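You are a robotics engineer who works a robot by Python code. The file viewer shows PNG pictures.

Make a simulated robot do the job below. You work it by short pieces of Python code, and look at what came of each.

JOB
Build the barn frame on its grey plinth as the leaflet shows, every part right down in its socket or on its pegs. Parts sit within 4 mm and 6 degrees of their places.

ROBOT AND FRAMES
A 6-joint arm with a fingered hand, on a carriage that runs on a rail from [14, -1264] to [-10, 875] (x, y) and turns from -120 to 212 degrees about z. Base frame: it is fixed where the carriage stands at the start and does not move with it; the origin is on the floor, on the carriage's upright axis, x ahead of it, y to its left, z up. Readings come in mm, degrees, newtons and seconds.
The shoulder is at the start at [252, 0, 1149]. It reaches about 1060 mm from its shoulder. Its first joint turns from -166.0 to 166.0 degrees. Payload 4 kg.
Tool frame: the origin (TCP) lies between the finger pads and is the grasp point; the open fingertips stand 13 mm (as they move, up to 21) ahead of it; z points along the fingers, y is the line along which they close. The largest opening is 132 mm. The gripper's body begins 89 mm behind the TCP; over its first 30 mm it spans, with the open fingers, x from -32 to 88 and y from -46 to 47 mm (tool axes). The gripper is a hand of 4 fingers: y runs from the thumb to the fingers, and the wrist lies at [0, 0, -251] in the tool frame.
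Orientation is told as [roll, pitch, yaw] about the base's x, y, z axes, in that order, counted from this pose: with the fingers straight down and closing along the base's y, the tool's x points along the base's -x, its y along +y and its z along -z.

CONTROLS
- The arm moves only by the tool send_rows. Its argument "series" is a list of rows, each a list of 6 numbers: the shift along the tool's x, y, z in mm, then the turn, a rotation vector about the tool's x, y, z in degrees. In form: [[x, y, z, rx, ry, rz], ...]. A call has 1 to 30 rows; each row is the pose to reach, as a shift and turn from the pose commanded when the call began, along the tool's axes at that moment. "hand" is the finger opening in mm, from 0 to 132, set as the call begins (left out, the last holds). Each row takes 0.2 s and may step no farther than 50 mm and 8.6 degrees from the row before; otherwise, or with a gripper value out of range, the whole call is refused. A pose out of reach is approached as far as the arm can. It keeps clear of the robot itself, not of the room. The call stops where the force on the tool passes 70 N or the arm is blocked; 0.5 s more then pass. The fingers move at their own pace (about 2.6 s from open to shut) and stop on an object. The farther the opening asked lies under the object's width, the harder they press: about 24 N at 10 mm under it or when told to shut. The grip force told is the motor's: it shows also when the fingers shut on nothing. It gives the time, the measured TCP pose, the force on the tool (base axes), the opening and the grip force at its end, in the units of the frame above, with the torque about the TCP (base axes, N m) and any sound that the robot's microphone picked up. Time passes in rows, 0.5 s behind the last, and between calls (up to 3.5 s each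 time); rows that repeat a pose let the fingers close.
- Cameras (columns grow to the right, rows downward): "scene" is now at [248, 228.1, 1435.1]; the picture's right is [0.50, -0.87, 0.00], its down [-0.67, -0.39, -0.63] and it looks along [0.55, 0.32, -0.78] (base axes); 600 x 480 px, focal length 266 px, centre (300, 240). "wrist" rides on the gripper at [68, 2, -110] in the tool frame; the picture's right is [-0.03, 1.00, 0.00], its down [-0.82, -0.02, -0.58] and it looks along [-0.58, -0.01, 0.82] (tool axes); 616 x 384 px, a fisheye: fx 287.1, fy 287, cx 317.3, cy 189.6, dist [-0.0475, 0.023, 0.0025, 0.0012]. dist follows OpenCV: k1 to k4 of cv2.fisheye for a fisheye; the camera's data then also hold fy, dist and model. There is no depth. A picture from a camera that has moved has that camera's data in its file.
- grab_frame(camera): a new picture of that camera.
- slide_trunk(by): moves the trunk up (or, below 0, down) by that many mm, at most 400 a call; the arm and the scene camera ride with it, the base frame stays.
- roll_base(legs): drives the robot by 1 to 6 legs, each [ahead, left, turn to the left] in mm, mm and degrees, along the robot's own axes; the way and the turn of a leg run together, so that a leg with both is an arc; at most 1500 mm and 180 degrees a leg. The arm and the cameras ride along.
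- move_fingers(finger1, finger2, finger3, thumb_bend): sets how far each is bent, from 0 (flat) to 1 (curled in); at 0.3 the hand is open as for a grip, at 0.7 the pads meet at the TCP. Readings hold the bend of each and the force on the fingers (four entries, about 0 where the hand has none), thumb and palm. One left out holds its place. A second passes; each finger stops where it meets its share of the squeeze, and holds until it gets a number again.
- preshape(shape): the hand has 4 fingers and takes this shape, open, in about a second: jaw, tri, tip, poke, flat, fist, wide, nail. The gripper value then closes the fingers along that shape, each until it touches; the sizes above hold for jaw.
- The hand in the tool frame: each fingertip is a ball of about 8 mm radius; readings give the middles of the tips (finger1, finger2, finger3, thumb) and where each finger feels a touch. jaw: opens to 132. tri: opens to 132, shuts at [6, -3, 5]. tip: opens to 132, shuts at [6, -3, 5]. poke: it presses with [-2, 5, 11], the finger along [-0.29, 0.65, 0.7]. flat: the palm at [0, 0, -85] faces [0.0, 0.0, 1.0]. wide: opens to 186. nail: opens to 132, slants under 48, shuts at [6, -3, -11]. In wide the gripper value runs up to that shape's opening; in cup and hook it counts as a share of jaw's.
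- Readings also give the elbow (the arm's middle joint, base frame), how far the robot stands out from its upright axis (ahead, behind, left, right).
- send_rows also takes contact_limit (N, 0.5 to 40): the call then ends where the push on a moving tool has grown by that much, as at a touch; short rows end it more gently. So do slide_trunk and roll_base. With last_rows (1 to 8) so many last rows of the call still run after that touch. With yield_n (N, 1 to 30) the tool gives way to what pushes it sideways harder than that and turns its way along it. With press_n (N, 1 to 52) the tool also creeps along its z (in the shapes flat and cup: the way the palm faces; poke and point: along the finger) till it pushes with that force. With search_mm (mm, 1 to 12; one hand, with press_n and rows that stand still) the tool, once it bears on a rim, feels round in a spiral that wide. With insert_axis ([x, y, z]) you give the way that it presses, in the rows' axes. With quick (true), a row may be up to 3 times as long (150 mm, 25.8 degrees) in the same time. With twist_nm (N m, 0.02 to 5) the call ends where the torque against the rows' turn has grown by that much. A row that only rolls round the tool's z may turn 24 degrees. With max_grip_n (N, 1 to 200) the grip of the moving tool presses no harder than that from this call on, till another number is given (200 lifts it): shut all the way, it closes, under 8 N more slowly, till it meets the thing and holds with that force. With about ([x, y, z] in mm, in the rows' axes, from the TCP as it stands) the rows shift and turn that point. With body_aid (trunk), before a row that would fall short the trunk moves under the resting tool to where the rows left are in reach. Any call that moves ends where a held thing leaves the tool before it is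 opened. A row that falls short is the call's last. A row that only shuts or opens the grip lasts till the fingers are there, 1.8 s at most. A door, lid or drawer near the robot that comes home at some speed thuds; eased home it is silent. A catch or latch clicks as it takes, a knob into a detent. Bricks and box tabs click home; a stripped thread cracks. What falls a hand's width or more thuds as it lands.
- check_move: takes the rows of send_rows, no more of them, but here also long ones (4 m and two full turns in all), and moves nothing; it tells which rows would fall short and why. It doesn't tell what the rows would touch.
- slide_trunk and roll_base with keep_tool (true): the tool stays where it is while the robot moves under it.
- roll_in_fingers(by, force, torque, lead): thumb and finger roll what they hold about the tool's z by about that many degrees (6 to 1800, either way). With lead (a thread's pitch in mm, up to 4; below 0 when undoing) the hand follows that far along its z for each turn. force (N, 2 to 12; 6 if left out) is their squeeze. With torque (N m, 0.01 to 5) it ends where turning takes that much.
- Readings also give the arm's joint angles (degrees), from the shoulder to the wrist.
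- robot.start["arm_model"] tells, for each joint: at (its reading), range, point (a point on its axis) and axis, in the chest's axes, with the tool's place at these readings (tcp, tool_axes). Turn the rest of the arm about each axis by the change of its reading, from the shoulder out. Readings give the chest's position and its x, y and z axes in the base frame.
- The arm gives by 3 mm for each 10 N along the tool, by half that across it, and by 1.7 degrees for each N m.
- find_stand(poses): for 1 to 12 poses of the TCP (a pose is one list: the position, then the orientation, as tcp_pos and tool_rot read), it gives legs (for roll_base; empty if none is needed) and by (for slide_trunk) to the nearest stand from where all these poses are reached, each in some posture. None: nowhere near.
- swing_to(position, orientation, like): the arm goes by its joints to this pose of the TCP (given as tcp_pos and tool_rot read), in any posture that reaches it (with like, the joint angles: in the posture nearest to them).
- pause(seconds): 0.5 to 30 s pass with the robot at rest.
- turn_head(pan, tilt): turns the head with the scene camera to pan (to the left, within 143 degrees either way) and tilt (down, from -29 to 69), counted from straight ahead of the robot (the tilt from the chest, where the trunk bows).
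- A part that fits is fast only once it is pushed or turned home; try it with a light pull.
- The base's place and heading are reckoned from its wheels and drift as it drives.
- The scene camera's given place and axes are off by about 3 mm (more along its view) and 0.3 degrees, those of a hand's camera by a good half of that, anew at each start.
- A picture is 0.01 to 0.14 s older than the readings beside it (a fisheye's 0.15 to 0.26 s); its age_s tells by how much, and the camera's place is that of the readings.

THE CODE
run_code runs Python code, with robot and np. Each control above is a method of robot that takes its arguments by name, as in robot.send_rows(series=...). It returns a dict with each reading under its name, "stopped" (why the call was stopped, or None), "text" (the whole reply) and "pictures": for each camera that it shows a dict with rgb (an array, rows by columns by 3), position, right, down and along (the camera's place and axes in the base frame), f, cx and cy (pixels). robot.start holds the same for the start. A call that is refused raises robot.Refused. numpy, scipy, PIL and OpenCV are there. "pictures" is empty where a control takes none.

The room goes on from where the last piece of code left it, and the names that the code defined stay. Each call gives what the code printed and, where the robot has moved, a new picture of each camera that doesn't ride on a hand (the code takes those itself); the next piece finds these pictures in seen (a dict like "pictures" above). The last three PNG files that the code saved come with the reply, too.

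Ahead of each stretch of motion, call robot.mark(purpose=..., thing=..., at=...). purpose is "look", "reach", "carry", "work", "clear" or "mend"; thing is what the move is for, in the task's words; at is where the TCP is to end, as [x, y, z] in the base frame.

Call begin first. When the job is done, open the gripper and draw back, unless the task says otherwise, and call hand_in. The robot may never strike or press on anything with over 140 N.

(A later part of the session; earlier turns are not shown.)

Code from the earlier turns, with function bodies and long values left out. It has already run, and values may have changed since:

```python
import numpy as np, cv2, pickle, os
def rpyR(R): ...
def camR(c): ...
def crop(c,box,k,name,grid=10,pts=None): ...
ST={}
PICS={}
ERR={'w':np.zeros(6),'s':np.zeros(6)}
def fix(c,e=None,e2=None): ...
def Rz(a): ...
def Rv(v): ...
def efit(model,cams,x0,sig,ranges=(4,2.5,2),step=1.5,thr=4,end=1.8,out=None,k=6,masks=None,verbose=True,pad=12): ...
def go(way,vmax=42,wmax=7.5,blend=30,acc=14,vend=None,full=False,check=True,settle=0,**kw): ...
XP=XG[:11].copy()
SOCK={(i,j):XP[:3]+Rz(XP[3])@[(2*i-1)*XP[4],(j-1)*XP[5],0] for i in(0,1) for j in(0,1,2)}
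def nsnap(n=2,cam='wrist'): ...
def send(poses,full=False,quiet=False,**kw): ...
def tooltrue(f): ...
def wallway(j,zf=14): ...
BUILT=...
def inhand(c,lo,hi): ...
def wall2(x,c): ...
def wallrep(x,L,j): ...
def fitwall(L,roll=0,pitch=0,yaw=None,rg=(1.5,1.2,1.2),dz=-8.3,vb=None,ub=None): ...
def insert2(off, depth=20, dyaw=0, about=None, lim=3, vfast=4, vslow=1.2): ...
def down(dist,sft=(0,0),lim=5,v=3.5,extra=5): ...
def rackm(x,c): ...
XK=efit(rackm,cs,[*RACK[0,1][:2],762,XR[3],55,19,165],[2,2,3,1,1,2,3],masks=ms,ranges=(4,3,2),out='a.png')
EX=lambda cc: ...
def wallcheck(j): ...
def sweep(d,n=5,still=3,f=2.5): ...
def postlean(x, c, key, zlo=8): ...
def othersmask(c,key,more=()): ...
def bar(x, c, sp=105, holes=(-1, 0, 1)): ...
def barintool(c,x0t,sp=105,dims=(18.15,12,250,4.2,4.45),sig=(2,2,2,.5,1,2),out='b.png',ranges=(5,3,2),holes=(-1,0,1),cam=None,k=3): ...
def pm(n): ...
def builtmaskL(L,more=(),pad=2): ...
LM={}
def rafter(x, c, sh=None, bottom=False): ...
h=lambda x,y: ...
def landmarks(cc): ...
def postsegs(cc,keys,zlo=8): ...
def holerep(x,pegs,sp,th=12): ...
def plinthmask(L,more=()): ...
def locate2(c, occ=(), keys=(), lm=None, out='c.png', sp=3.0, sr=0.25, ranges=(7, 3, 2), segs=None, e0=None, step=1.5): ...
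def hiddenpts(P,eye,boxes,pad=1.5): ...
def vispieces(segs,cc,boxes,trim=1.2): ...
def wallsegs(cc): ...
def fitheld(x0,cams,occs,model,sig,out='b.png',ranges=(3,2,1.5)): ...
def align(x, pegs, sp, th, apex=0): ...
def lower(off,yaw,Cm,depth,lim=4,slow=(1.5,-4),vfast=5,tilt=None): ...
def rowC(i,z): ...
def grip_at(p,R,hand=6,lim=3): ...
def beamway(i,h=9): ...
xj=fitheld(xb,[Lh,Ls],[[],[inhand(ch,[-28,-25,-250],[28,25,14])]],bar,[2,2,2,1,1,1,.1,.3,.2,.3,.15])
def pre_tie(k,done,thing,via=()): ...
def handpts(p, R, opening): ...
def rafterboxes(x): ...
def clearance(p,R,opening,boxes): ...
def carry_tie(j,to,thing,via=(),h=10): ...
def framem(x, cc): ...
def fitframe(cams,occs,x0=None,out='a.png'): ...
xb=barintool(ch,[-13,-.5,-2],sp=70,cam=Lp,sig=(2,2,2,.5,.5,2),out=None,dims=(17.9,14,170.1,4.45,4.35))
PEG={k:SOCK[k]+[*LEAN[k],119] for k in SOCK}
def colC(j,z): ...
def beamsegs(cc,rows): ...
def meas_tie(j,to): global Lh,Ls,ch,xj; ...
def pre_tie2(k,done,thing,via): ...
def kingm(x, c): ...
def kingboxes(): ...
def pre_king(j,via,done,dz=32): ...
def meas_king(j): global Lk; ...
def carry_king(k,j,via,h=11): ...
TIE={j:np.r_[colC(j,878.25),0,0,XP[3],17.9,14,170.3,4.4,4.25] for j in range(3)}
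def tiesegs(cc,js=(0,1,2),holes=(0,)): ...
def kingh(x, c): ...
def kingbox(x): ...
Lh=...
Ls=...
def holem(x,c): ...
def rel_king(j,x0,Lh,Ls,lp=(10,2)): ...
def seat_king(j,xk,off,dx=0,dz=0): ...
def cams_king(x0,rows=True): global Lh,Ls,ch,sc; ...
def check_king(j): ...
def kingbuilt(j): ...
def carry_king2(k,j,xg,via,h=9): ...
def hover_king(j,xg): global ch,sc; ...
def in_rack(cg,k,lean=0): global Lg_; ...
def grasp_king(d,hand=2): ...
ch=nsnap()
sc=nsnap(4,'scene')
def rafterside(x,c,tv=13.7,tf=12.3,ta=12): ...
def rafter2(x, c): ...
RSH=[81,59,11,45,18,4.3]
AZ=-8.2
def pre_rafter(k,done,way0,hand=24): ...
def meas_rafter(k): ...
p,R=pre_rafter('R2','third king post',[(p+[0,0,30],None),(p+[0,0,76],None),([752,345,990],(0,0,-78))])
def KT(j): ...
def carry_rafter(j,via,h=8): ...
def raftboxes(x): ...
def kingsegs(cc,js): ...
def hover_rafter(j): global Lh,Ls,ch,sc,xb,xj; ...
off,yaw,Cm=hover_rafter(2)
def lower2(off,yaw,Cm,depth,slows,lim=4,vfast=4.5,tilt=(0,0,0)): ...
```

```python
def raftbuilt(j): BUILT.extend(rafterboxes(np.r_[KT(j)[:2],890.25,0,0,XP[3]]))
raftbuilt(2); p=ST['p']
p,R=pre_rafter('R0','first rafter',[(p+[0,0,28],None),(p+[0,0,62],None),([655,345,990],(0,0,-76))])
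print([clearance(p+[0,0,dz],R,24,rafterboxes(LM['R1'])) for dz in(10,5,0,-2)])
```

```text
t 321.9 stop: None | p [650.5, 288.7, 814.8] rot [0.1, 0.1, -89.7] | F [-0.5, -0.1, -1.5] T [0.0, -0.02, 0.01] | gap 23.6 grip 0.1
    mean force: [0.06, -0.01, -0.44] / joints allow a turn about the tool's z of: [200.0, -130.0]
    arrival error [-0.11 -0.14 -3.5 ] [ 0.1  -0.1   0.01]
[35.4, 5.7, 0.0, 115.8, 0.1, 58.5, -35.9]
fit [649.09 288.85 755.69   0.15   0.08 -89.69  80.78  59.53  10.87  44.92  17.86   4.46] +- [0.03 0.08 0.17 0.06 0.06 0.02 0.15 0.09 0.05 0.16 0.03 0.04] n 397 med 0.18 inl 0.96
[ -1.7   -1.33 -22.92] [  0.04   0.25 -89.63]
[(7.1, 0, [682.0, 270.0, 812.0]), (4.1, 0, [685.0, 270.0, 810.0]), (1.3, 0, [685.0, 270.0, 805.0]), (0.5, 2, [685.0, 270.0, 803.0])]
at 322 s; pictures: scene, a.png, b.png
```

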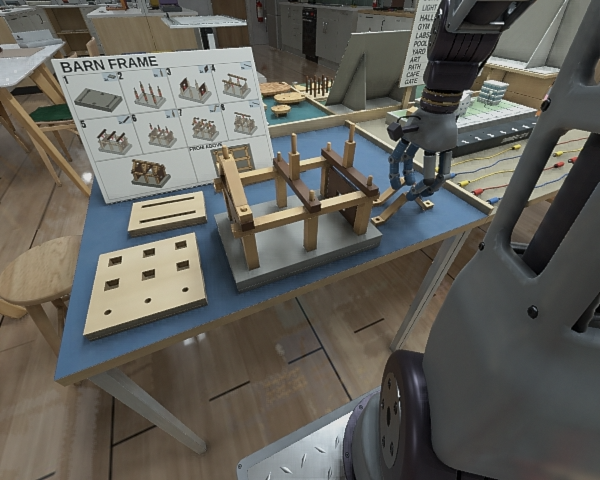

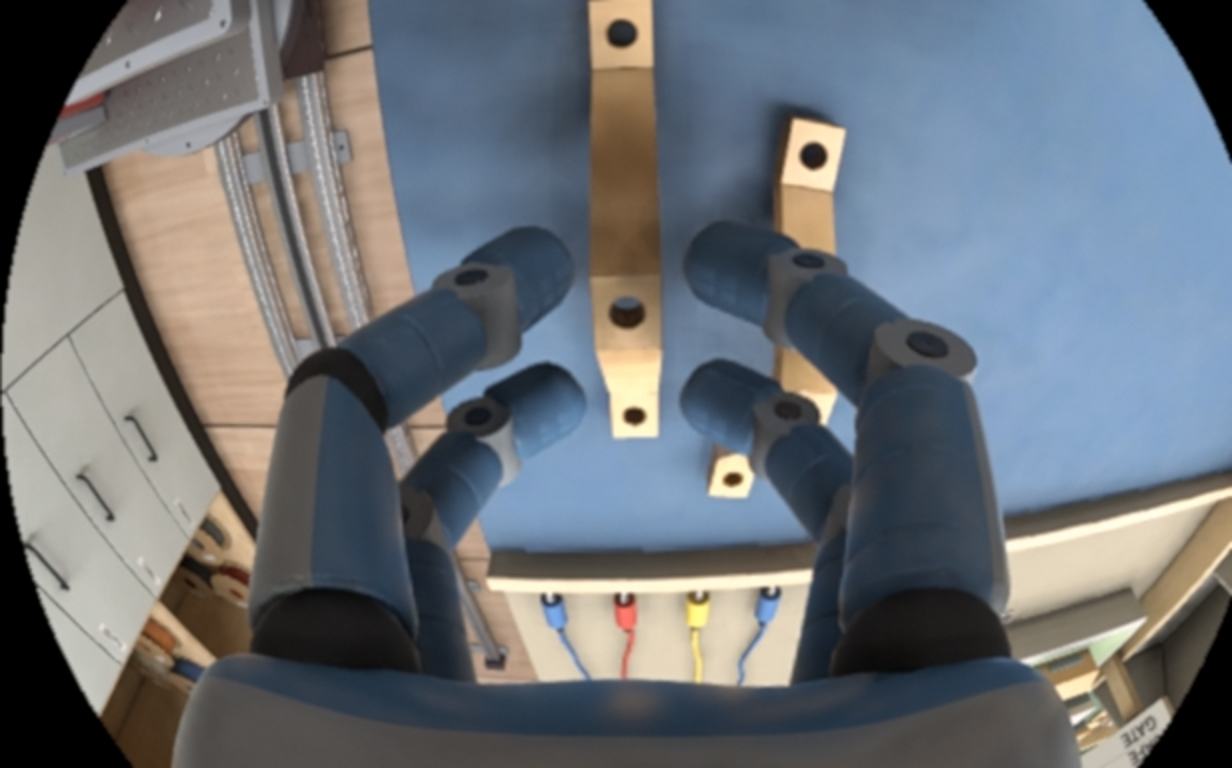

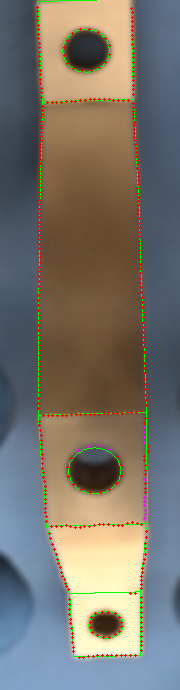

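```python
grip_at(p+[-.4,.7,.4],R); del LM['R0']
carry_rafter(1,[([676,335,985],(0,0,-14)),([686,400,990],(0,0,-.5))],h=9)
off,yaw,Cm=hover_rafter(1)
```

```text
t 323.5 stop: None | p [649.9, 290.2, 791.9] rot [0.1, 0.1, -89.7] | F [-0.2, 0.0, 0.9] T [-0.01, 0.02, 0.01] | gap 23.6 grip 0.1
    joints allow a turn about the tool's z of: [200.0, -130.0]
t 324.6 stop: None | p [650.0, 290.1, 792.1] rot [0.1, 0.1, -89.7] | F [0.2, -0.1, 1.1] T [-0.03, 0.01, -0.03] | gap 14.6 grip 21.3
   ff [17.6, 17.1, 16.9, 0.0, 17.9, 0.0] tips [[18.6, 15.4, 5.5], [-17.9, 15.0, 3.9], [-17.9, -12.7, 4.2], [18.3, -12.6, 4.4]] bend [0.66, 0.66, 0.68, 0.66]
    mean force: [-0.28, 0.1, -0.05] / touch: [[18.2, 10.6, 5.1], [-18.0, 10.0, 4.0], [-17.7, -7.6, 3.9], [18.9, -7.9, 4.4]] / joints allow a turn about the tool's z of: [200.0, -130.0]
t 330.0 stop: None | p [684.2, 536.5, 967.5] rot [0.1, -0.3, -0.2] | F [0.4, 0.0, 0.6] T [0.0, 0.04, 0.0] | gap 13.7 grip 19.6
   ff [18.4, 17.8, 18.1, 0.0, 18.2, 0.0] tips [[18.6, 15.4, 5.5], [-17.9, 15.0, 3.9], [-17.9, -12.7, 4.2], [19.1, -13.4, 5.2]] bend [0.66, 0.66, 0.68, 0.66]
    mean force: [0.14, -0.15, -0.39] / touch: [[18.2, 9.9, 4.7], [-17.8, 9.8, 4.1], [-17.4, -8.5, 4.5], [18.7, -8.0, 4.9]] / joints allow a turn about the tool's z of: [260.0, -80.0]
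    arrival error [-0.89  1.21  1.45] [ 0.1  -0.3   0.27]
fit [-1.04 -0.65 -0.35 -0.23  0.05  0.09] +- [0.07 0.08 0.04 0.02 0.01 0.01] n 1142 med 0.14 inl 0.94
   correction [-0.76 -1.01 -0.09] [ 0.08 -0.24 -0.05]
fit [685.97 536.45 930.98  -0.32  -0.83  -0.33  80.98  59.47  10.92  45.14  17.62   4.62] +- [0.07 0.03 0.15 0.06 0.09 0.03 0.13 0.07 0.04 0.18 0.03 0.04] n 330 med 0.25 inl 0.89
offset [-0.16  1.17 10.73] yaw -0.3 each [[0.0, 0.7, 23.7], [-0.6, 1.3, 10.7], [0.1, 1.5, 25.8]]
apex in tool [-1.46  0.22 -9.07]
fit [ 2.08 -3.27  0.89 -0.02 -0.32  0.08] +- [0.16 0.16 0.09 0.02 0.02 0.01] n 2124 med 0.15 inl 0.93
   correction [ 1.77 -3.09  1.77] [ 0.26 -0.09  0.18]
fit [686.11 536.44 930.47  -0.31  -1.04  -0.34  81.08  59.59  10.87  45.69  17.61   4.62] +- [0.06 0.03 0.08 0.05 0.06 0.02 0.12 0.06 0.04 0.11 0.03 0.04] n 575 med 0.22 inl 0.91
offset [-0.03  1.16 10.22] yaw -0.3 each [[0.2, 0.7, 23.0], [-0.6, 1.3, 10.2], [0.2, 1.4, 25.5]]
at 330 s; pictures: scene, c.png, a.png, b.png
```

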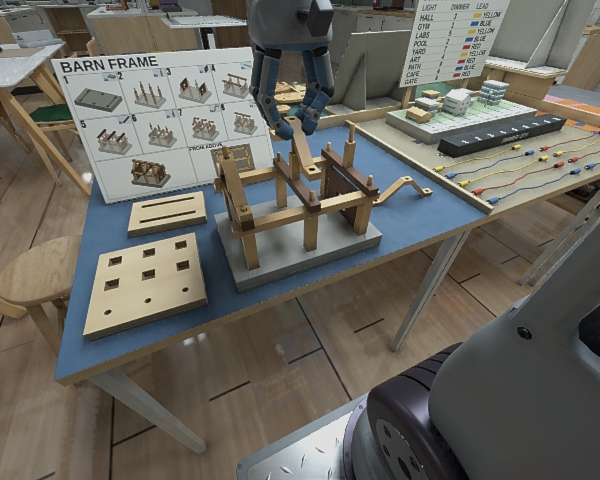

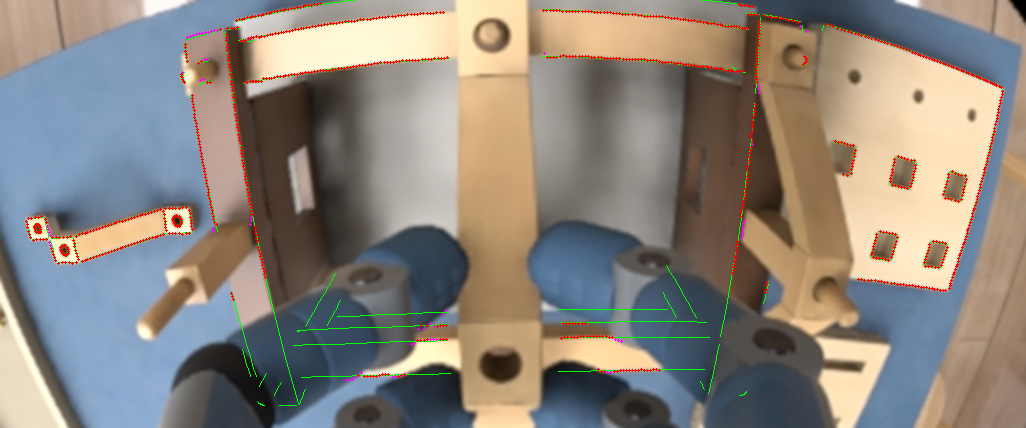

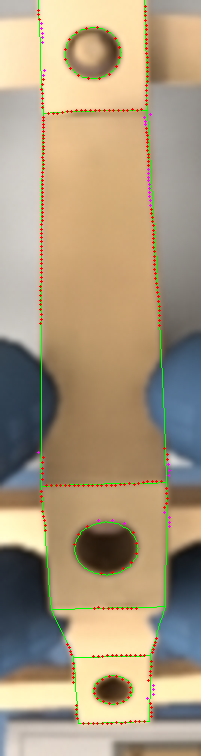

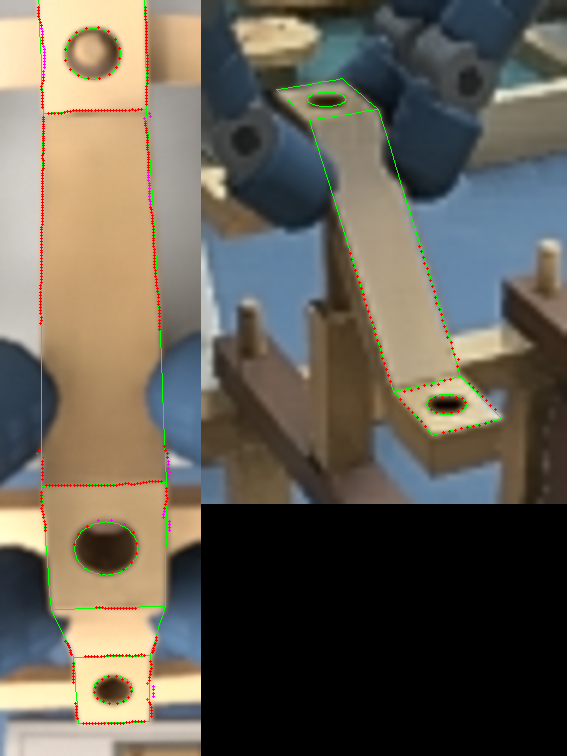

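```python
d=lower2(off+[0,0,.2],yaw,Cm,30,[(1,-3.5),(-13,-17.5)],tilt=(.3,.9,0))
o2,y2,_=hover_rafter(1); crop(sc,(260,120,340,235),8,'c.png')
```

```text
t 332.0 stop: stopped in row 7: the force on the tool changed by as much as was asked; the commanded pose now lies on the row's line, as far along as the tool got | p [686.6, 535.6, 955.6] rot [0.1, 1.0, -0.8] | F [-1.3, -0.2, 0.1] T [0.0, 0.03, 0.02] | gap 13.7 grip 19.6
   ff [18.4, 17.8, 18.0, 0.1, 18.3, 0.1] tips [[18.6, 15.4, 5.5], [-17.9, 15.0, 3.9], [-17.9, -12.7, 4.2], [19.1, -13.4, 5.2]] bend [0.66, 0.66, 0.68, 0.66]
    touch: [[18.9, 10.2, 5.3], [-17.8, 9.8, 3.8], [-17.1, -8.5, 3.7], [19.0, -8.8, 4.7]] / joints allow a turn about the tool's z of: [260.0, -80.0] / stopped in row 7: the force on the tool changed by as much as was asked; the commanded pose now lies on the row's line, as far along as the tool got
rows 20 depth reached 1.5 of 30.0
fit [-0.66  0.29 -1.44 -0.27  0.01  0.1 ] +- [0.06 0.08 0.04 0.02 0.01 0.01] n 1201 med 0.14 inl 0.96
   correction [-0.59 -0.64  1.35] [ 0.05 -0.27 -0.08]
fit [686.76 534.72 921.29   0.06  -0.14  -0.88  82.04  59.44  10.83  45.12  17.58   4.64] +- [0.07 0.03 0.15 0.06 0.09 0.03 0.15 0.07 0.05 0.18 0.03 0.04] n 336 med 0.27 inl 0.84
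offset [ 0.66 -0.57  1.04] yaw 0.24 each [[0.7, -0.3, 14.9], [0.6, -0.6, 1.0], [0.7, -0.9, 15.2]]
apex in tool [-1.08  0.13 -9.7 ]
fit [ 2.1  -3.16  0.9  -0.01 -0.33  0.08] +- [0.16 0.17 0.09 0.02 0.02 0.01] n 2100 med 0.15 inl 0.93
   correction [ 1.7  -3.08  1.69] [ 0.26 -0.1   0.18]
fit [686.9  534.7  920.5    0.04  -0.2   -0.88  82.8   59.56  10.8   45.74  17.57   4.63] +- [0.06 0.03 0.09 0.05 0.06 0.02 0.13 0.06 0.04 0.12 0.03 0.04] n 574 med 0.24 inl 0.90
offset [ 0.8  -0.59  0.25] yaw 0.24 each [[0.8, -0.3, 14.0], [0.7, -0.6, 0.2], [0.9, -0.9, 14.5]]
at 332 s; pictures: scene, a.png, b.png, c.png
```

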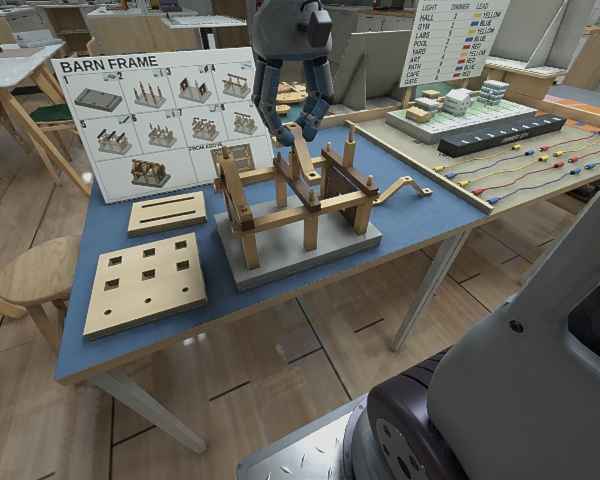

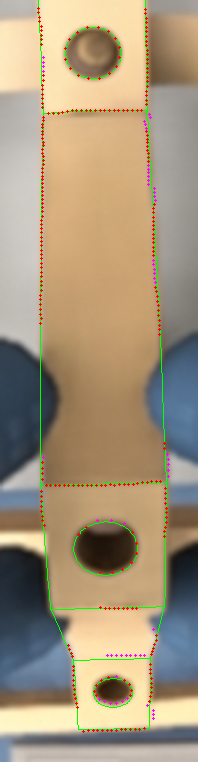

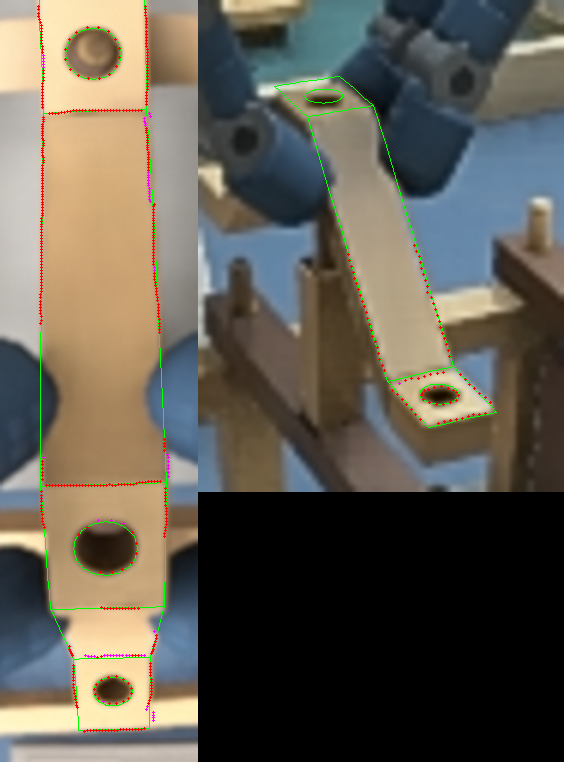

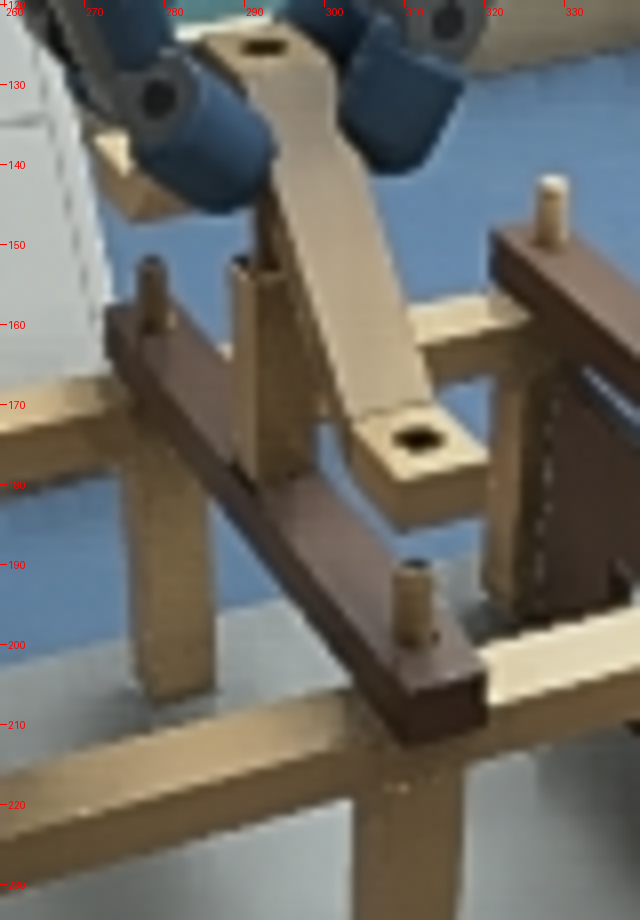

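```python
ks=list(PICS.keys())[-22:]; print([(k,PICS[k]['position'].round(0).tolist()) for k in ks])
```

```text
[('w85', [538.0, 813.0, 880.0]), ('w86', [538.0, 813.0, 880.0]), ('w87', [599.0, 542.0, 1015.0]), ('s88', [313.0, 692.0, 1108.0]), ('w89', [602.0, 542.0, 995.0]), ('s90', [313.0, 692.0, 1108.0]), ('w91', [541.0, 870.0, 915.0]), ('w92', [539.0, 869.0, 882.0]), ('w93', [597.0, 646.0, 1018.0]), ('s94', [313.0, 692.0, 1108.0]), ('w95', [600.0, 648.0, 996.0]), ('s96', [313.0, 692.0, 1108.0]), ('w97', [770.0, 336.0, 926.0]), ('w98', [621.0, 642.0, 1073.0]), ('s99', [313.0, 692.0, 1108.0]), ('w100', [619.0, 643.0, 1037.0]), ('s101', [313.0, 692.0, 1108.0]), ('w102', [652.0, 358.0, 925.0]), ('w103', [616.0, 540.0, 1076.0]), ('s104', [313.0, 692.0, 1108.0]), ('w105', [619.0, 538.0, 1066.0]), ('s106', [313.0, 692.0, 1108.0])]
at 332 s; pictures: none, as the robot has not moved
```

```python
def loc_old(k,occ=()):
    c=PICS[k]; keep=list(BUILT)
    if k[0]=='w': L=locate2(c,list(occ),keys=list(SOCK),lm=lambda cc:beamsegs(cc,(0,1))+tiesegs(cc,holes=())+rackm(XK,cc),ranges=(6,3,2),out=None)
    else: L=locate2(c,list(occ),keys=list(SOCK),lm=lambda cc:beamsegs(cc,(0,1))+tiesegs(cc,holes=())+rackm(XK,cc),out=None,sp=4,sr=.4,ranges=(2.5,2,1.5),e0=ERR['s2'],step=1)
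    L['skip']=(); return L
La=loc_old('w100'); Lb=loc_old('s101',[inhand(PICS['w100'],[-30,-62,-250],[30,62,14])]); Lc=loc_old('w95',[kingbox(np.r_[TIE[2][:3],0,0,0])])
for j in (1,0):
    xk=efit(kingm,[La,Lc,Lb],np.r_[KT(j)[:2],878.25,0,0,-.5,45,13.9,8,30],[1,1,1,2,2,3,.2,.1,.1,1],ranges=(3,2.5,2,1.5),step=.8,thr=2.5,out='ab'[j]+'.png',k=6)
    print(j,'foot',xk[:3]-KT(j)*[1,1,0],'tip',xk[:3]+Rv(xk[3:6])@[0,0,xk[6]+xk[9]]-KT(j))
```

```text
fit [ 0.44 -1.27 -0.62 -0.24  0.01  0.11] +- [0.05 0.07 0.03 0.02 0.01 0.01] n 1433 med 0.15 inl 0.92
   correction [-1.38  0.5  -0.22] [ 0.06 -0.24 -0.09]
fit [ 2.31 -3.2   1.08 -0.03 -0.35  0.1 ] +- [0.16 0.16 0.09 0.02 0.02 0.01] n 2097 med 0.15 inl 0.94
   correction [ 1.76 -3.33  1.6 ] [ 0.3  -0.1   0.19]
fit [ 0.15  1.85  0.75 -0.02 -0.03  0.03] +- [0.07 0.1  0.07 0.03 0.01 0.01] n 992 med 0.15 inl 0.97
   correction [1.66 0.15 1.12] [ 0.01 -0.02 -0.05]
fit [684.9  534.7  878.49  -0.47  -0.31  -1.21  45.22  13.92   7.88  30.34] +- [0.08 0.1  0.13 0.13 0.1  0.2  0.12 0.03 0.05 0.07] n 830 med 0.29 inl 0.83
1 foot [ -1.19  -0.6  878.49] tip [-1.58  0.03  0.79]
fit [684.62 429.73 878.82  -0.48  -0.35   0.92  44.56  13.73   7.81  30.55] +- [0.08 0.17 0.11 0.25 0.11 0.26 0.12 0.04 0.06 0.12] n 691 med 0.27 inl 0.86
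0 foot [ -0.48  -0.7  878.82] tip [-0.95 -0.08  0.67]
at 332 s; pictures: b.png, a.png
```

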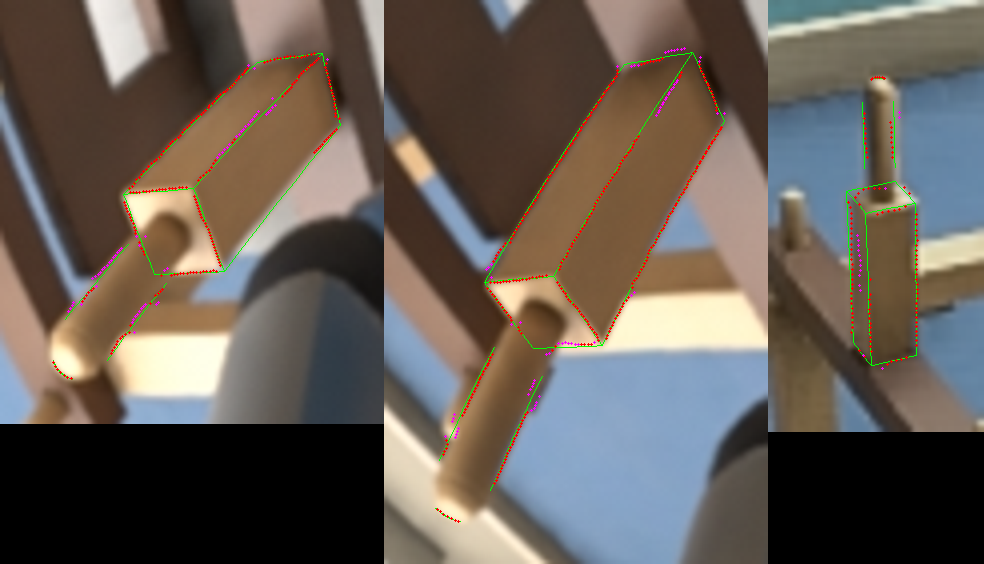

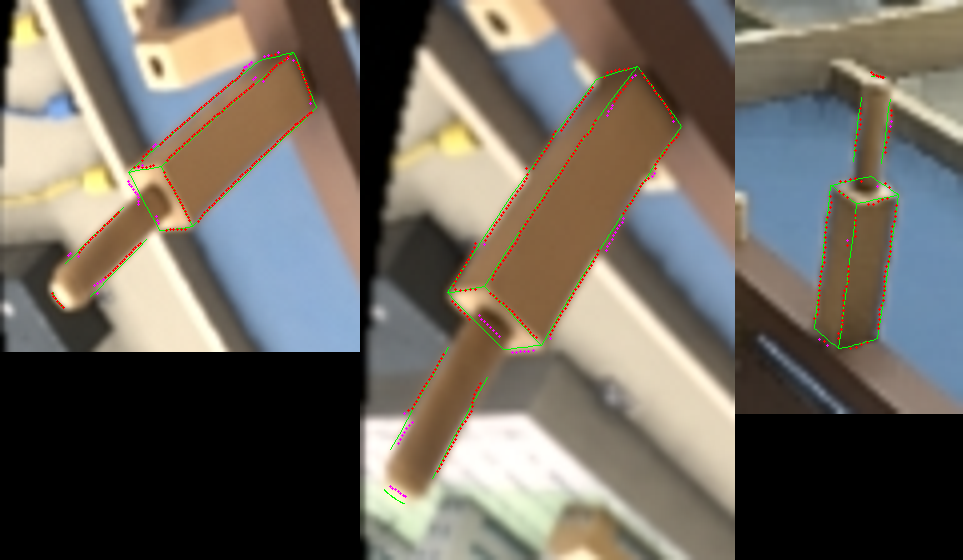

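```python
robot.mark(purpose='carry',thing='rafter',at=(ST['p']+[-1.3,.5,-30]).tolist())
p0=ST['p'].copy(); Ra=ST['R'].copy(); z0=ST['pm'][2]
zs=[.5,0,-1.5,-3,-4.5,-6.5,-10,-12.5,-14,-15.5,-17,-18.5,-22,-26,-28.2,-30.4,-32.6,-34.8]
rows=[(p0+[np.interp(-z,[4,12],[-1.9,-1.2]) if i else -1.2,.5,z],Rz(.2)@Ra) for i,z in enumerate(zs)]
r=send(rows,contact_limit=4,full=True); print('down',z0-ST['pm'][2])
o2,y2,_=hover_rafter(1); crop(sc,(260,120,340,235),8,'c.png')
```

```text
t 336.2 stop: stopped in row 18: the force on the tool changed by as much as was asked; the commanded pose now lies on the row's line, as far along as the tool got | p [683.8, 535.0, 927.2] rot [0.1, 0.9, -0.8] | F [-0.1, 0.3, 0.9] T [-0.04, 0.05, -0.01] | gap 13.5 grip 18.4
   ff [17.2, 16.9, 16.9, 0.1, 17.3, 0.0] tips [[18.3, 14.2, 5.2], [-17.9, 13.8, 3.8], [-17.9, -12.7, 4.2], [19.1, -13.4, 5.2]] bend [0.66, 0.67, 0.67, 0.66]
    touch: [[17.6, 9.7, 5.1], [-17.9, 9.7, 4.2], [-17.8, -7.7, 4.1], [18.5, -7.4, 4.7]] / joints allow a turn about the tool's z of: [260.0, -80.0] / stopped in row 18: the force on the tool changed by as much as was asked; the commanded pose now lies on the row's line, as far along as the tool got
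down 28.399999999999977
fit [-0.07 -0.65 -0.86 -0.15  0.04  0.08] +- [0.05 0.06 0.03 0.01 0.01 0.01] n 1257 med 0.15 inl 0.94
   correction [-1.03 -0.03  0.34] [ 0.07 -0.16 -0.04]
fit [684.81 535.59 890.76   0.45   0.02  -1.05  81.22  59.44  10.8   45.22  17.9    4.8 ] +- [0.08 0.02 0.16 0.05 0.09 0.02 0.13 0.08 0.05 0.18 0.03 0.05] n 329 med 0.20 inl 0.90
offset [ -1.28   0.28 -29.49] yaw 0.42 each [[-1.3, 0.9, -15.5], [-1.3, 0.0, -29.5], [-1.3, -0.1, -15.5]]
apex in tool [-1.3  -0.09 -9.13]
fit [ 2.4  -3.4   1.12 -0.05 -0.36  0.09] +- [0.17 0.18 0.09 0.02 0.02 0.01] n 1943 med 0.15 inl 0.94
   correction [ 1.87 -3.49  1.71] [ 0.3  -0.09  0.2 ]
fit [684.79 535.59 890.59   0.45  -0.07  -1.05  81.32  59.44  10.74  45.54  17.89   4.81] +- [0.06 0.02 0.1  0.04 0.06 0.02 0.12 0.07 0.04 0.12 0.03 0.04] n 562 med 0.17 inl 0.93
offset [ -1.3    0.27 -29.67] yaw 0.42 each [[-1.3, 0.9, -15.7], [-1.3, 0.0, -29.7], [-1.3, -0.1, -15.6]]
at 336 s; pictures: scene, a.png, b.png, c.png
```

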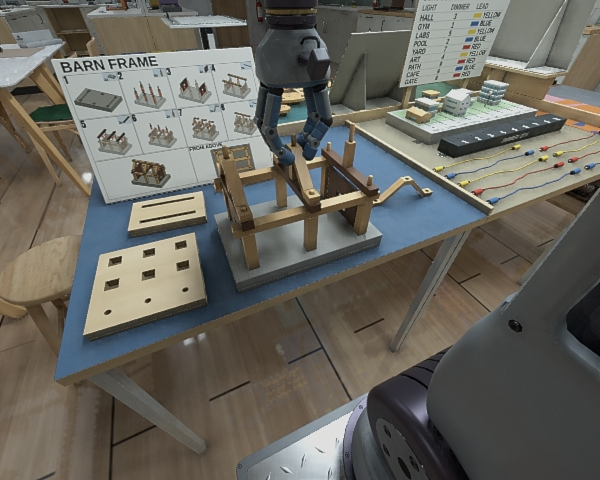

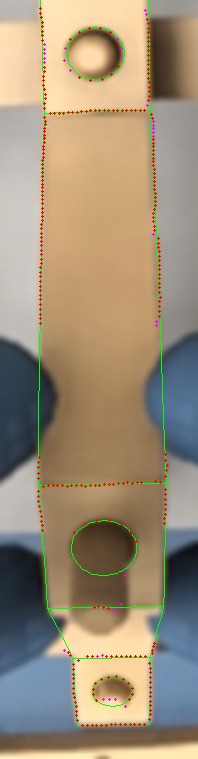

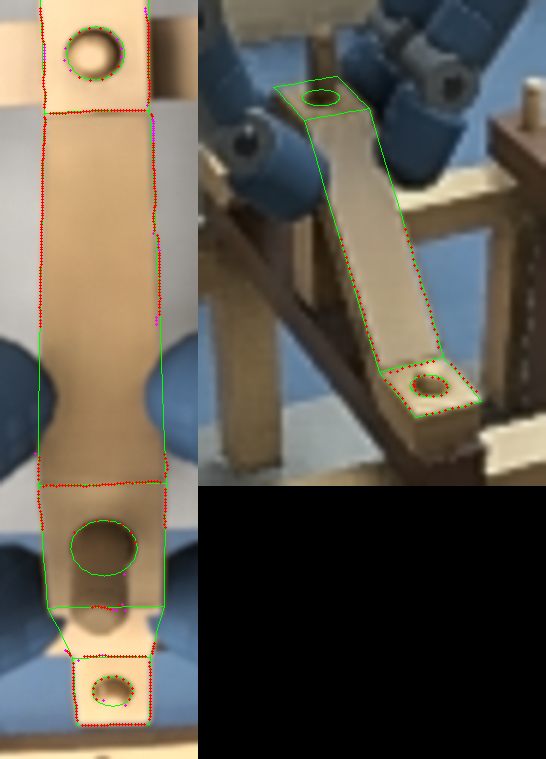

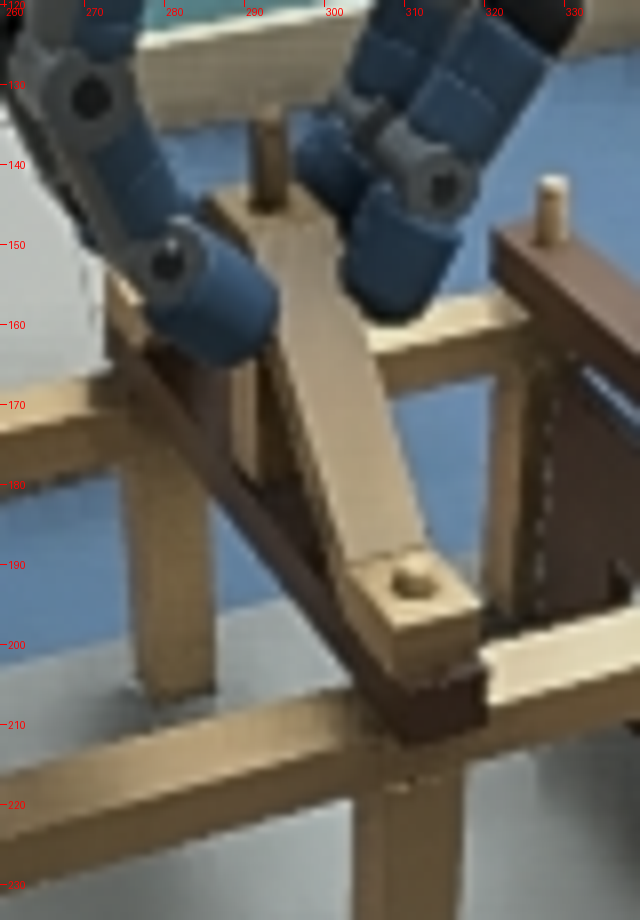

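```python
for L in(Lh,Ls): L['skip']=()
Lh2=loc_old('w103'); 
xk=efit(kingm,[Lh,Lh2,Ls],np.r_[KT(0)[:2],878.25,0,0,-.5,45,13.9,8,30],[1,1,1,2,2,3,.2,.1,.1,1],ranges=(3,2.5,2,1.5),step=.8,thr=2.5,out='c.png',k=6)
KT0=xk[:3]+Rv(xk[3:6])@[0,0,xk[6]+xk[9]]; print('foot',xk[:3]-KT(0)*[1,1,0],'tip',KT0-KT(0))
raftbuilt(1); p=ST['p']
p,R=pre_rafter('R1','second rafter',[(p+[0,0,28],None),(p+[0,0,62],None),([700,330,985],(0,0,-72))])
```

```text
fit [-0.88 -0.7  -0.45 -0.26  0.03  0.07] +- [0.07 0.1  0.05 0.02 0.01 0.01] n 1058 med 0.15 inl 0.92
   correction [-0.86 -0.85 -0.04] [ 0.06 -0.26 -0.04]
fit [684.33 429.76 878.29  -0.21  -0.29   1.27  45.28  13.69   7.46  30.18] +- [0.09 0.13 0.19 0.14 0.09 0.23 0.16 0.03 0.04 0.1 ] n 666 med 0.18 inl 0.94
foot [ -0.77  -0.66 878.29] tip [-1.15 -0.39  0.5 ]
t 342.1 stop: None | p [698.5, 250.4, 817.6] rot [-0.2, 0.1, -96.8] | F [-0.6, -0.1, 0.1] T [0.0, 0.0, -0.04] | gap 23.6 grip 0.0
    mean force: [0.09, -0.6, 0.41] / joints allow a turn about the tool's z of: [200.0, -140.0]
    arrival error [-2.37 -1.3  -0.7 ] [0.12 0.19 0.12]
[35.7, 13.3, 0.0, 105.3, 0.0, 61.6, -29.2]
fit [699.5  251.94 755.97   0.08   0.22 -96.9   81.1   59.36  10.91  45.14  17.95   4.51] +- [0.02 0.07 0.17 0.06 0.06 0.02 0.15 0.08 0.05 0.16 0.03 0.04] n 391 med 0.12 inl 0.98
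[  1.52  -0.13 -25.26] [ -0.1    0.03 -97.25]
at 342 s; pictures: scene, c.png, a.png, b.png
```

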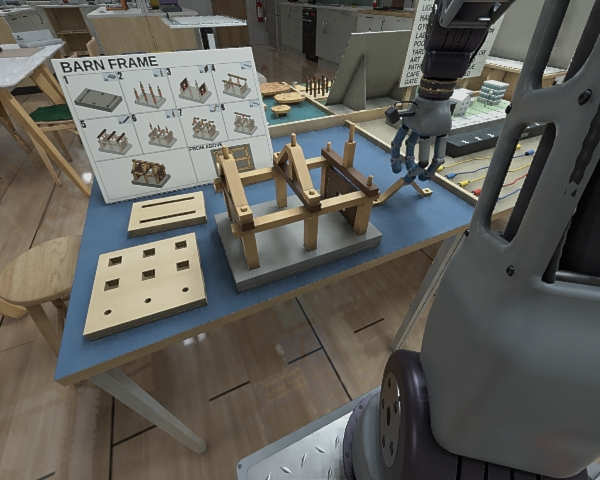

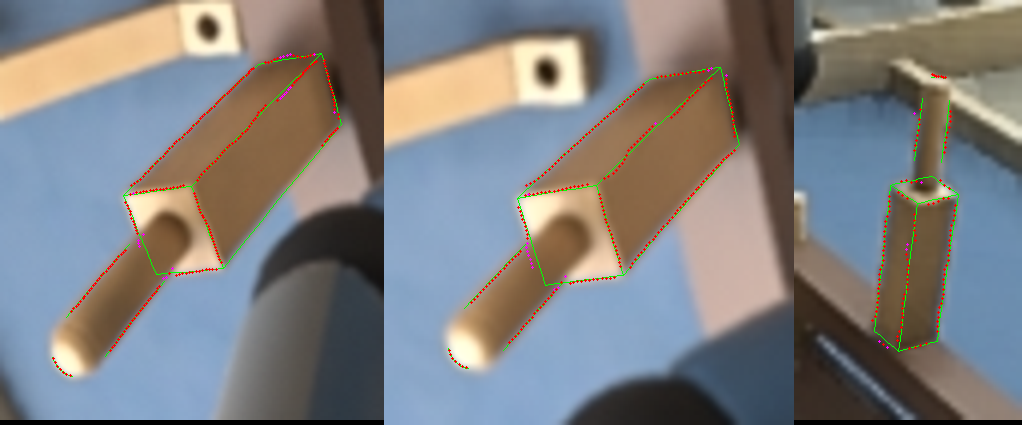

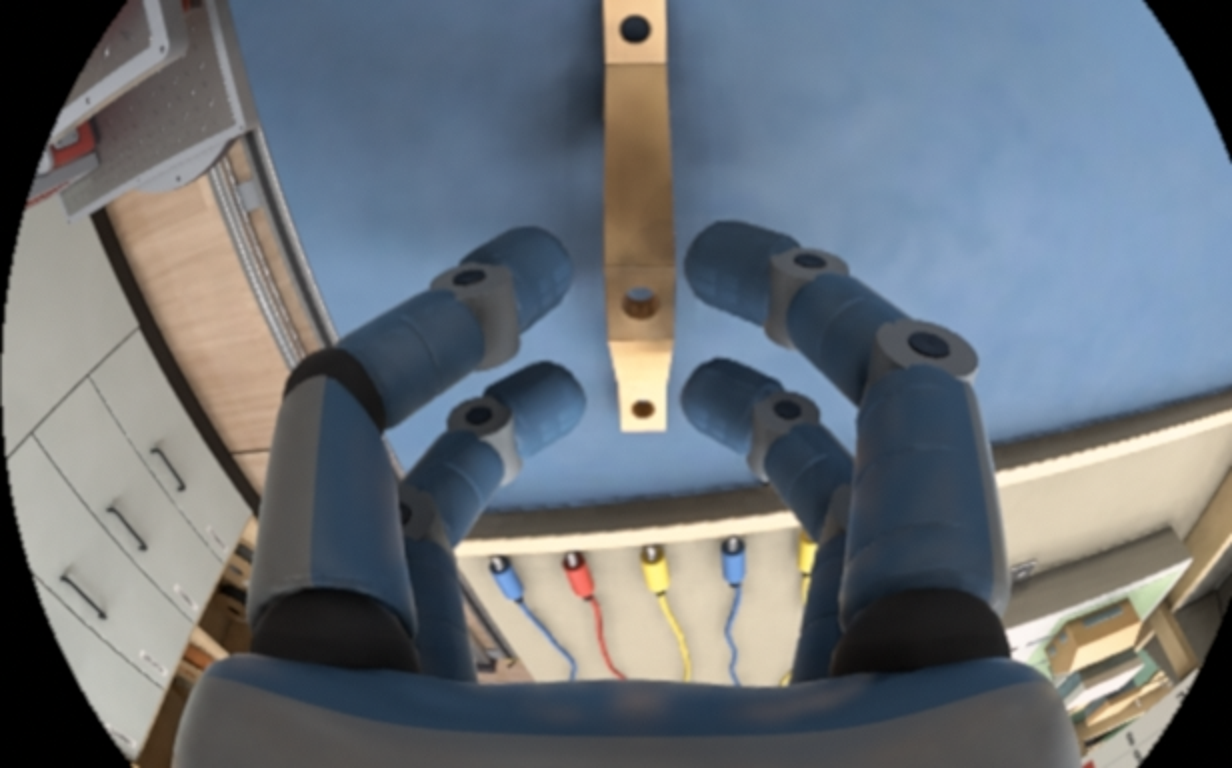

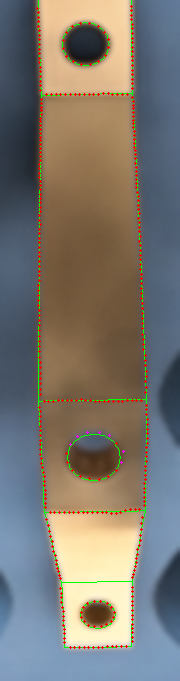

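```python
KOFF={0:np.array([-1.05,-.25,.5]),1:np.array([-1.3,0,.5]),2:np.array([-.4,-.2,.5])}
def KT(j): return np.r_[((PEG[0,j]+PEG[1,j])/2)[:2],953.25]+KOFF[j]
grip_at(p,R); del LM['R1']
carry_rafter(0,[([690,325,978],(0,0,-14)),([685,385,986],(0,0,-.5))],h=8)
off,yaw,Cm=hover_rafter(0)
```

```text
t 343.7 stop: None | p [703.5, 251.7, 794.8] rot [-0.1, 0.1, -97.3] | F [0.0, -0.2, 0.1] T [-0.01, -0.03, -0.04] | gap 23.6 grip 0.1
    joints allow a turn about the tool's z of: [200.0, -140.0]
t 344.6 stop: None | p [703.6, 251.6, 795.0] rot [-0.1, 0.1, -97.2] | F [0.7, 1.0, 0.4] T [0.0, 0.01, 0.01] | gap 14.8 grip 19.9
   ff [11.0, 11.5, 11.5, 0.0, 10.8, 0.0] tips [[17.7, 13.8, 5.1], [-17.9, 14.5, 3.9], [-18.1, -13.9, 5.4], [18.9, -14.4, 4.7]] bend [0.66, 0.67, 0.66, 0.66]
    mean force: [-0.19, 0.04, 0.08] / touch: [[18.2, 8.7, 5.4], [-18.0, 9.5, 4.4], [-17.9, -8.7, 5.5], [19.1, -8.7, 4.8]] / joints allow a turn about the tool's z of: [200.0, -140.0]
t 349.6 stop: None | p [683.3, 430.7, 964.5] rot [-0.2, 0.0, -0.3] | F [-0.7, 0.5, 1.2] T [-0.03, -0.02, 0.01] | gap 15.5 grip 22.7
   ff [20.3, 19.7, 19.6, 0.0, 20.3, 0.1] tips [[17.7, 13.3, 3.8], [-17.9, 14.5, 3.9], [-17.7, -12.5, 4.7], [19.0, -13.0, 4.7]] bend [0.67, 0.67, 0.67, 0.66]
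    mean force: [0.39, -0.67, -0.27] / touch: [[17.8, 8.5, 4.6], [-18.4, 9.6, 3.2], [-18.1, -8.6, 5.8], [18.8, -8.8, 4.0]] / joints allow a turn about the tool's z of: [270.0, -60.0]
    arrival error [ 0.25  0.53 -1.05] [-0.2   0.    0.17]
fit [ 0.08 -0.91 -1.8  -0.33  0.15  0.01] +- [0.1  0.12 0.07 0.03 0.02 0.01] n 758 med 0.18 inl 0.85
   correction [-1.78  0.14  0.94] [ 0.12 -0.33  0.08]
fit [682.08 430.16 928.16  -0.74  -0.47  -0.54  81.42  59.46  10.86  45.07  17.73   4.64] +- [0.08 0.03 0.15 0.05 0.09 0.03 0.13 0.08 0.05 0.18 0.03 0.04] n 319 med 0.12 inl 0.93
offset [-2.7  -0.14  7.41] yaw -0.22 each [[-2.8, -0.7, 21.3], [-2.2, 0.4, 7.4], [-3.0, -0.2, 22.5]]
apex in tool [-0.02 -0.19 -9.06]
fit [ 1.94 -3.18  0.88 -0.01 -0.31  0.08] +- [0.16 0.16 0.08 0.02 0.02 0.01] n 2114 med 0.15 inl 0.93
   correction [ 1.76 -2.93  1.71] [ 0.25 -0.1   0.17]
fit [682.41 430.14 927.47  -0.74  -0.56  -0.56  81.68  59.73  10.82  45.32  17.79   4.65] +- [0.06 0.02 0.08 0.04 0.06 0.02 0.12 0.07 0.05 0.12 0.02 0.04] n 547 med 0.14 inl 0.94
offset [-2.37 -0.16  6.72] yaw -0.2 each [[-2.5, -0.7, 20.5], [-2.0, 0.4, 6.7], [-2.7, -0.2, 21.9]]
at 350 s; pictures: scene, c.png, a.png, b.png
```

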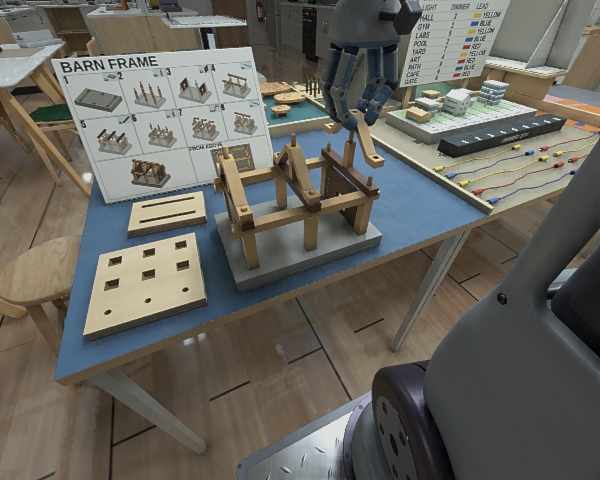

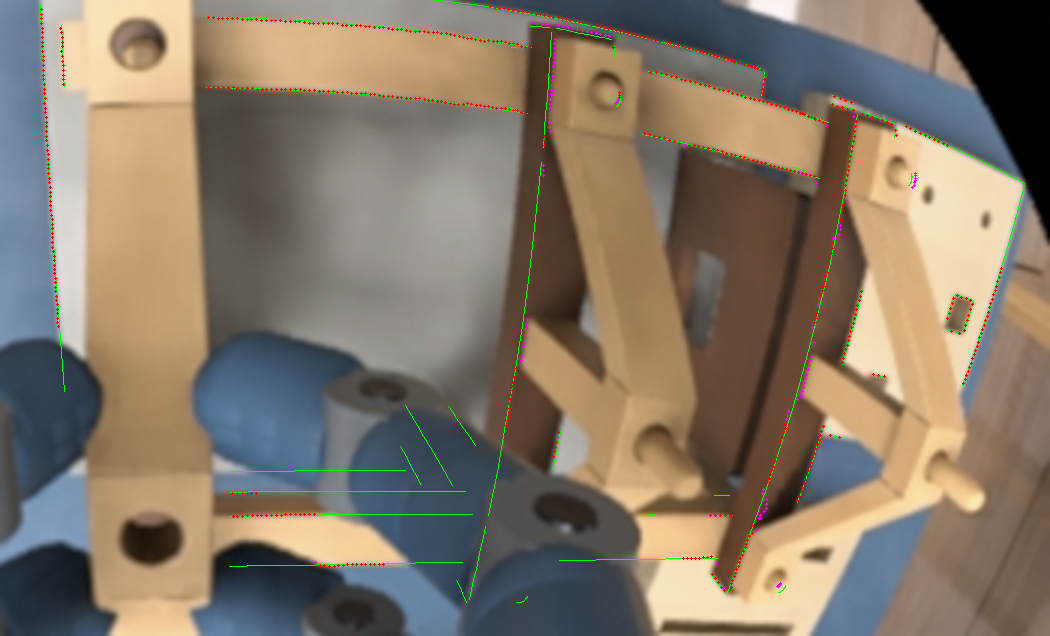

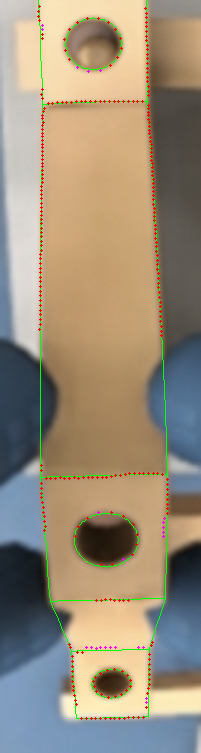

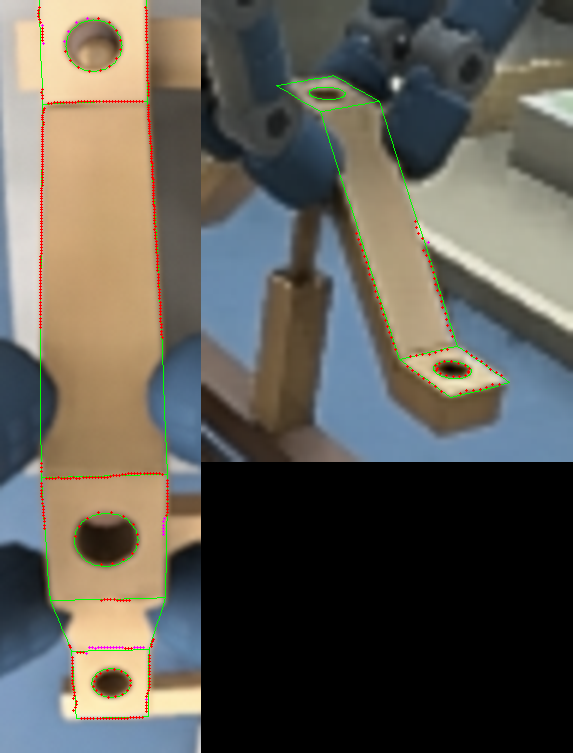

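```python
d=lower2(off+[.2,0,.2],yaw,Cm,30,[(1,-3.5),(-13,-17.5)],tilt=(.6,.4,0))
o2,y2,_=hover_rafter(0); crop(sc,(305,110,400,225),8,'c.png')
```

```text
t 353.7 stop: stopped in row 18: the force on the tool changed by as much as was asked; the commanded pose now lies on the row's line, as far along as the tool got | p [687.8, 429.4, 926.2] rot [0.7, 0.5, -0.4] | F [-0.4, -0.2, 0.6] T [0.02, 0.01, 0.01] | gap 15.5 grip 22.7
   ff [21.4, 20.5, 20.2, 0.0, 21.6, 0.0] tips [[17.7, 13.3, 3.8], [-17.9, 14.5, 3.9], [-17.7, -12.5, 4.7], [19.0, -13.0, 4.7]] bend [0.67, 0.67, 0.67, 0.66]
    touch: [[18.1, 10.0, 3.7], [-17.4, 10.5, 4.7], [-17.7, -8.8, 5.3], [19.8, -8.7, 3.9]] / joints allow a turn about the tool's z of: [270.0, -60.0] / stopped in row 18: the force on the tool changed by as much as was asked; the commanded pose now lies on the row's line, as far along as the tool got
rows 18 depth reached 31.4 of 30.0
fit [-0.56 -0.94 -2.13 -0.19  0.06  0.16] +- [0.08 0.1  0.06 0.03 0.02 0.02] n 726 med 0.22 inl 0.82
   correction [-2.   -0.51  1.21] [ 0.13 -0.19 -0.1 ]
fit [685.27 429.34 890.87   0.02  -0.06  -0.74  81.09  59.29  10.65  45.11  17.77   4.82] +- [0.06 0.02 0.14 0.05 0.09 0.02 0.13 0.07 0.06 0.18 0.03 0.03] n 320 med 0.15 inl 0.97
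offset [  0.51  -1.   -29.88] yaw -0.02 each [[0.3, -1.1, -15.4], [1.2, -0.8, -29.9], [0.1, -1.0, -15.3]]
apex in tool [ 0.22 -0.13 -9.3 ]
fit [ 2.22 -3.09  1.19 -0.02 -0.35  0.1 ] +- [0.17 0.17 0.1  0.02 0.02 0.01] n 2014 med 0.16 inl 0.93
   correction [ 1.8  -3.26  1.44] [ 0.3  -0.11  0.18]
fit [685.38 429.34 890.38   0.02  -0.26  -0.74  81.17  59.37  10.46  45.46  17.8    4.82] +- [0.05 0.02 0.09 0.04 0.06 0.02 0.12 0.06 0.05 0.12 0.02 0.03] n 550 med 0.16 inl 0.98
offset [  0.61  -1.   -30.37] yaw -0.01 each [[0.4, -1.1, -16.2], [1.2, -0.8, -30.4], [0.2, -1.1, -15.5]]
at 354 s; pictures: scene, a.png, b.png, c.png
```

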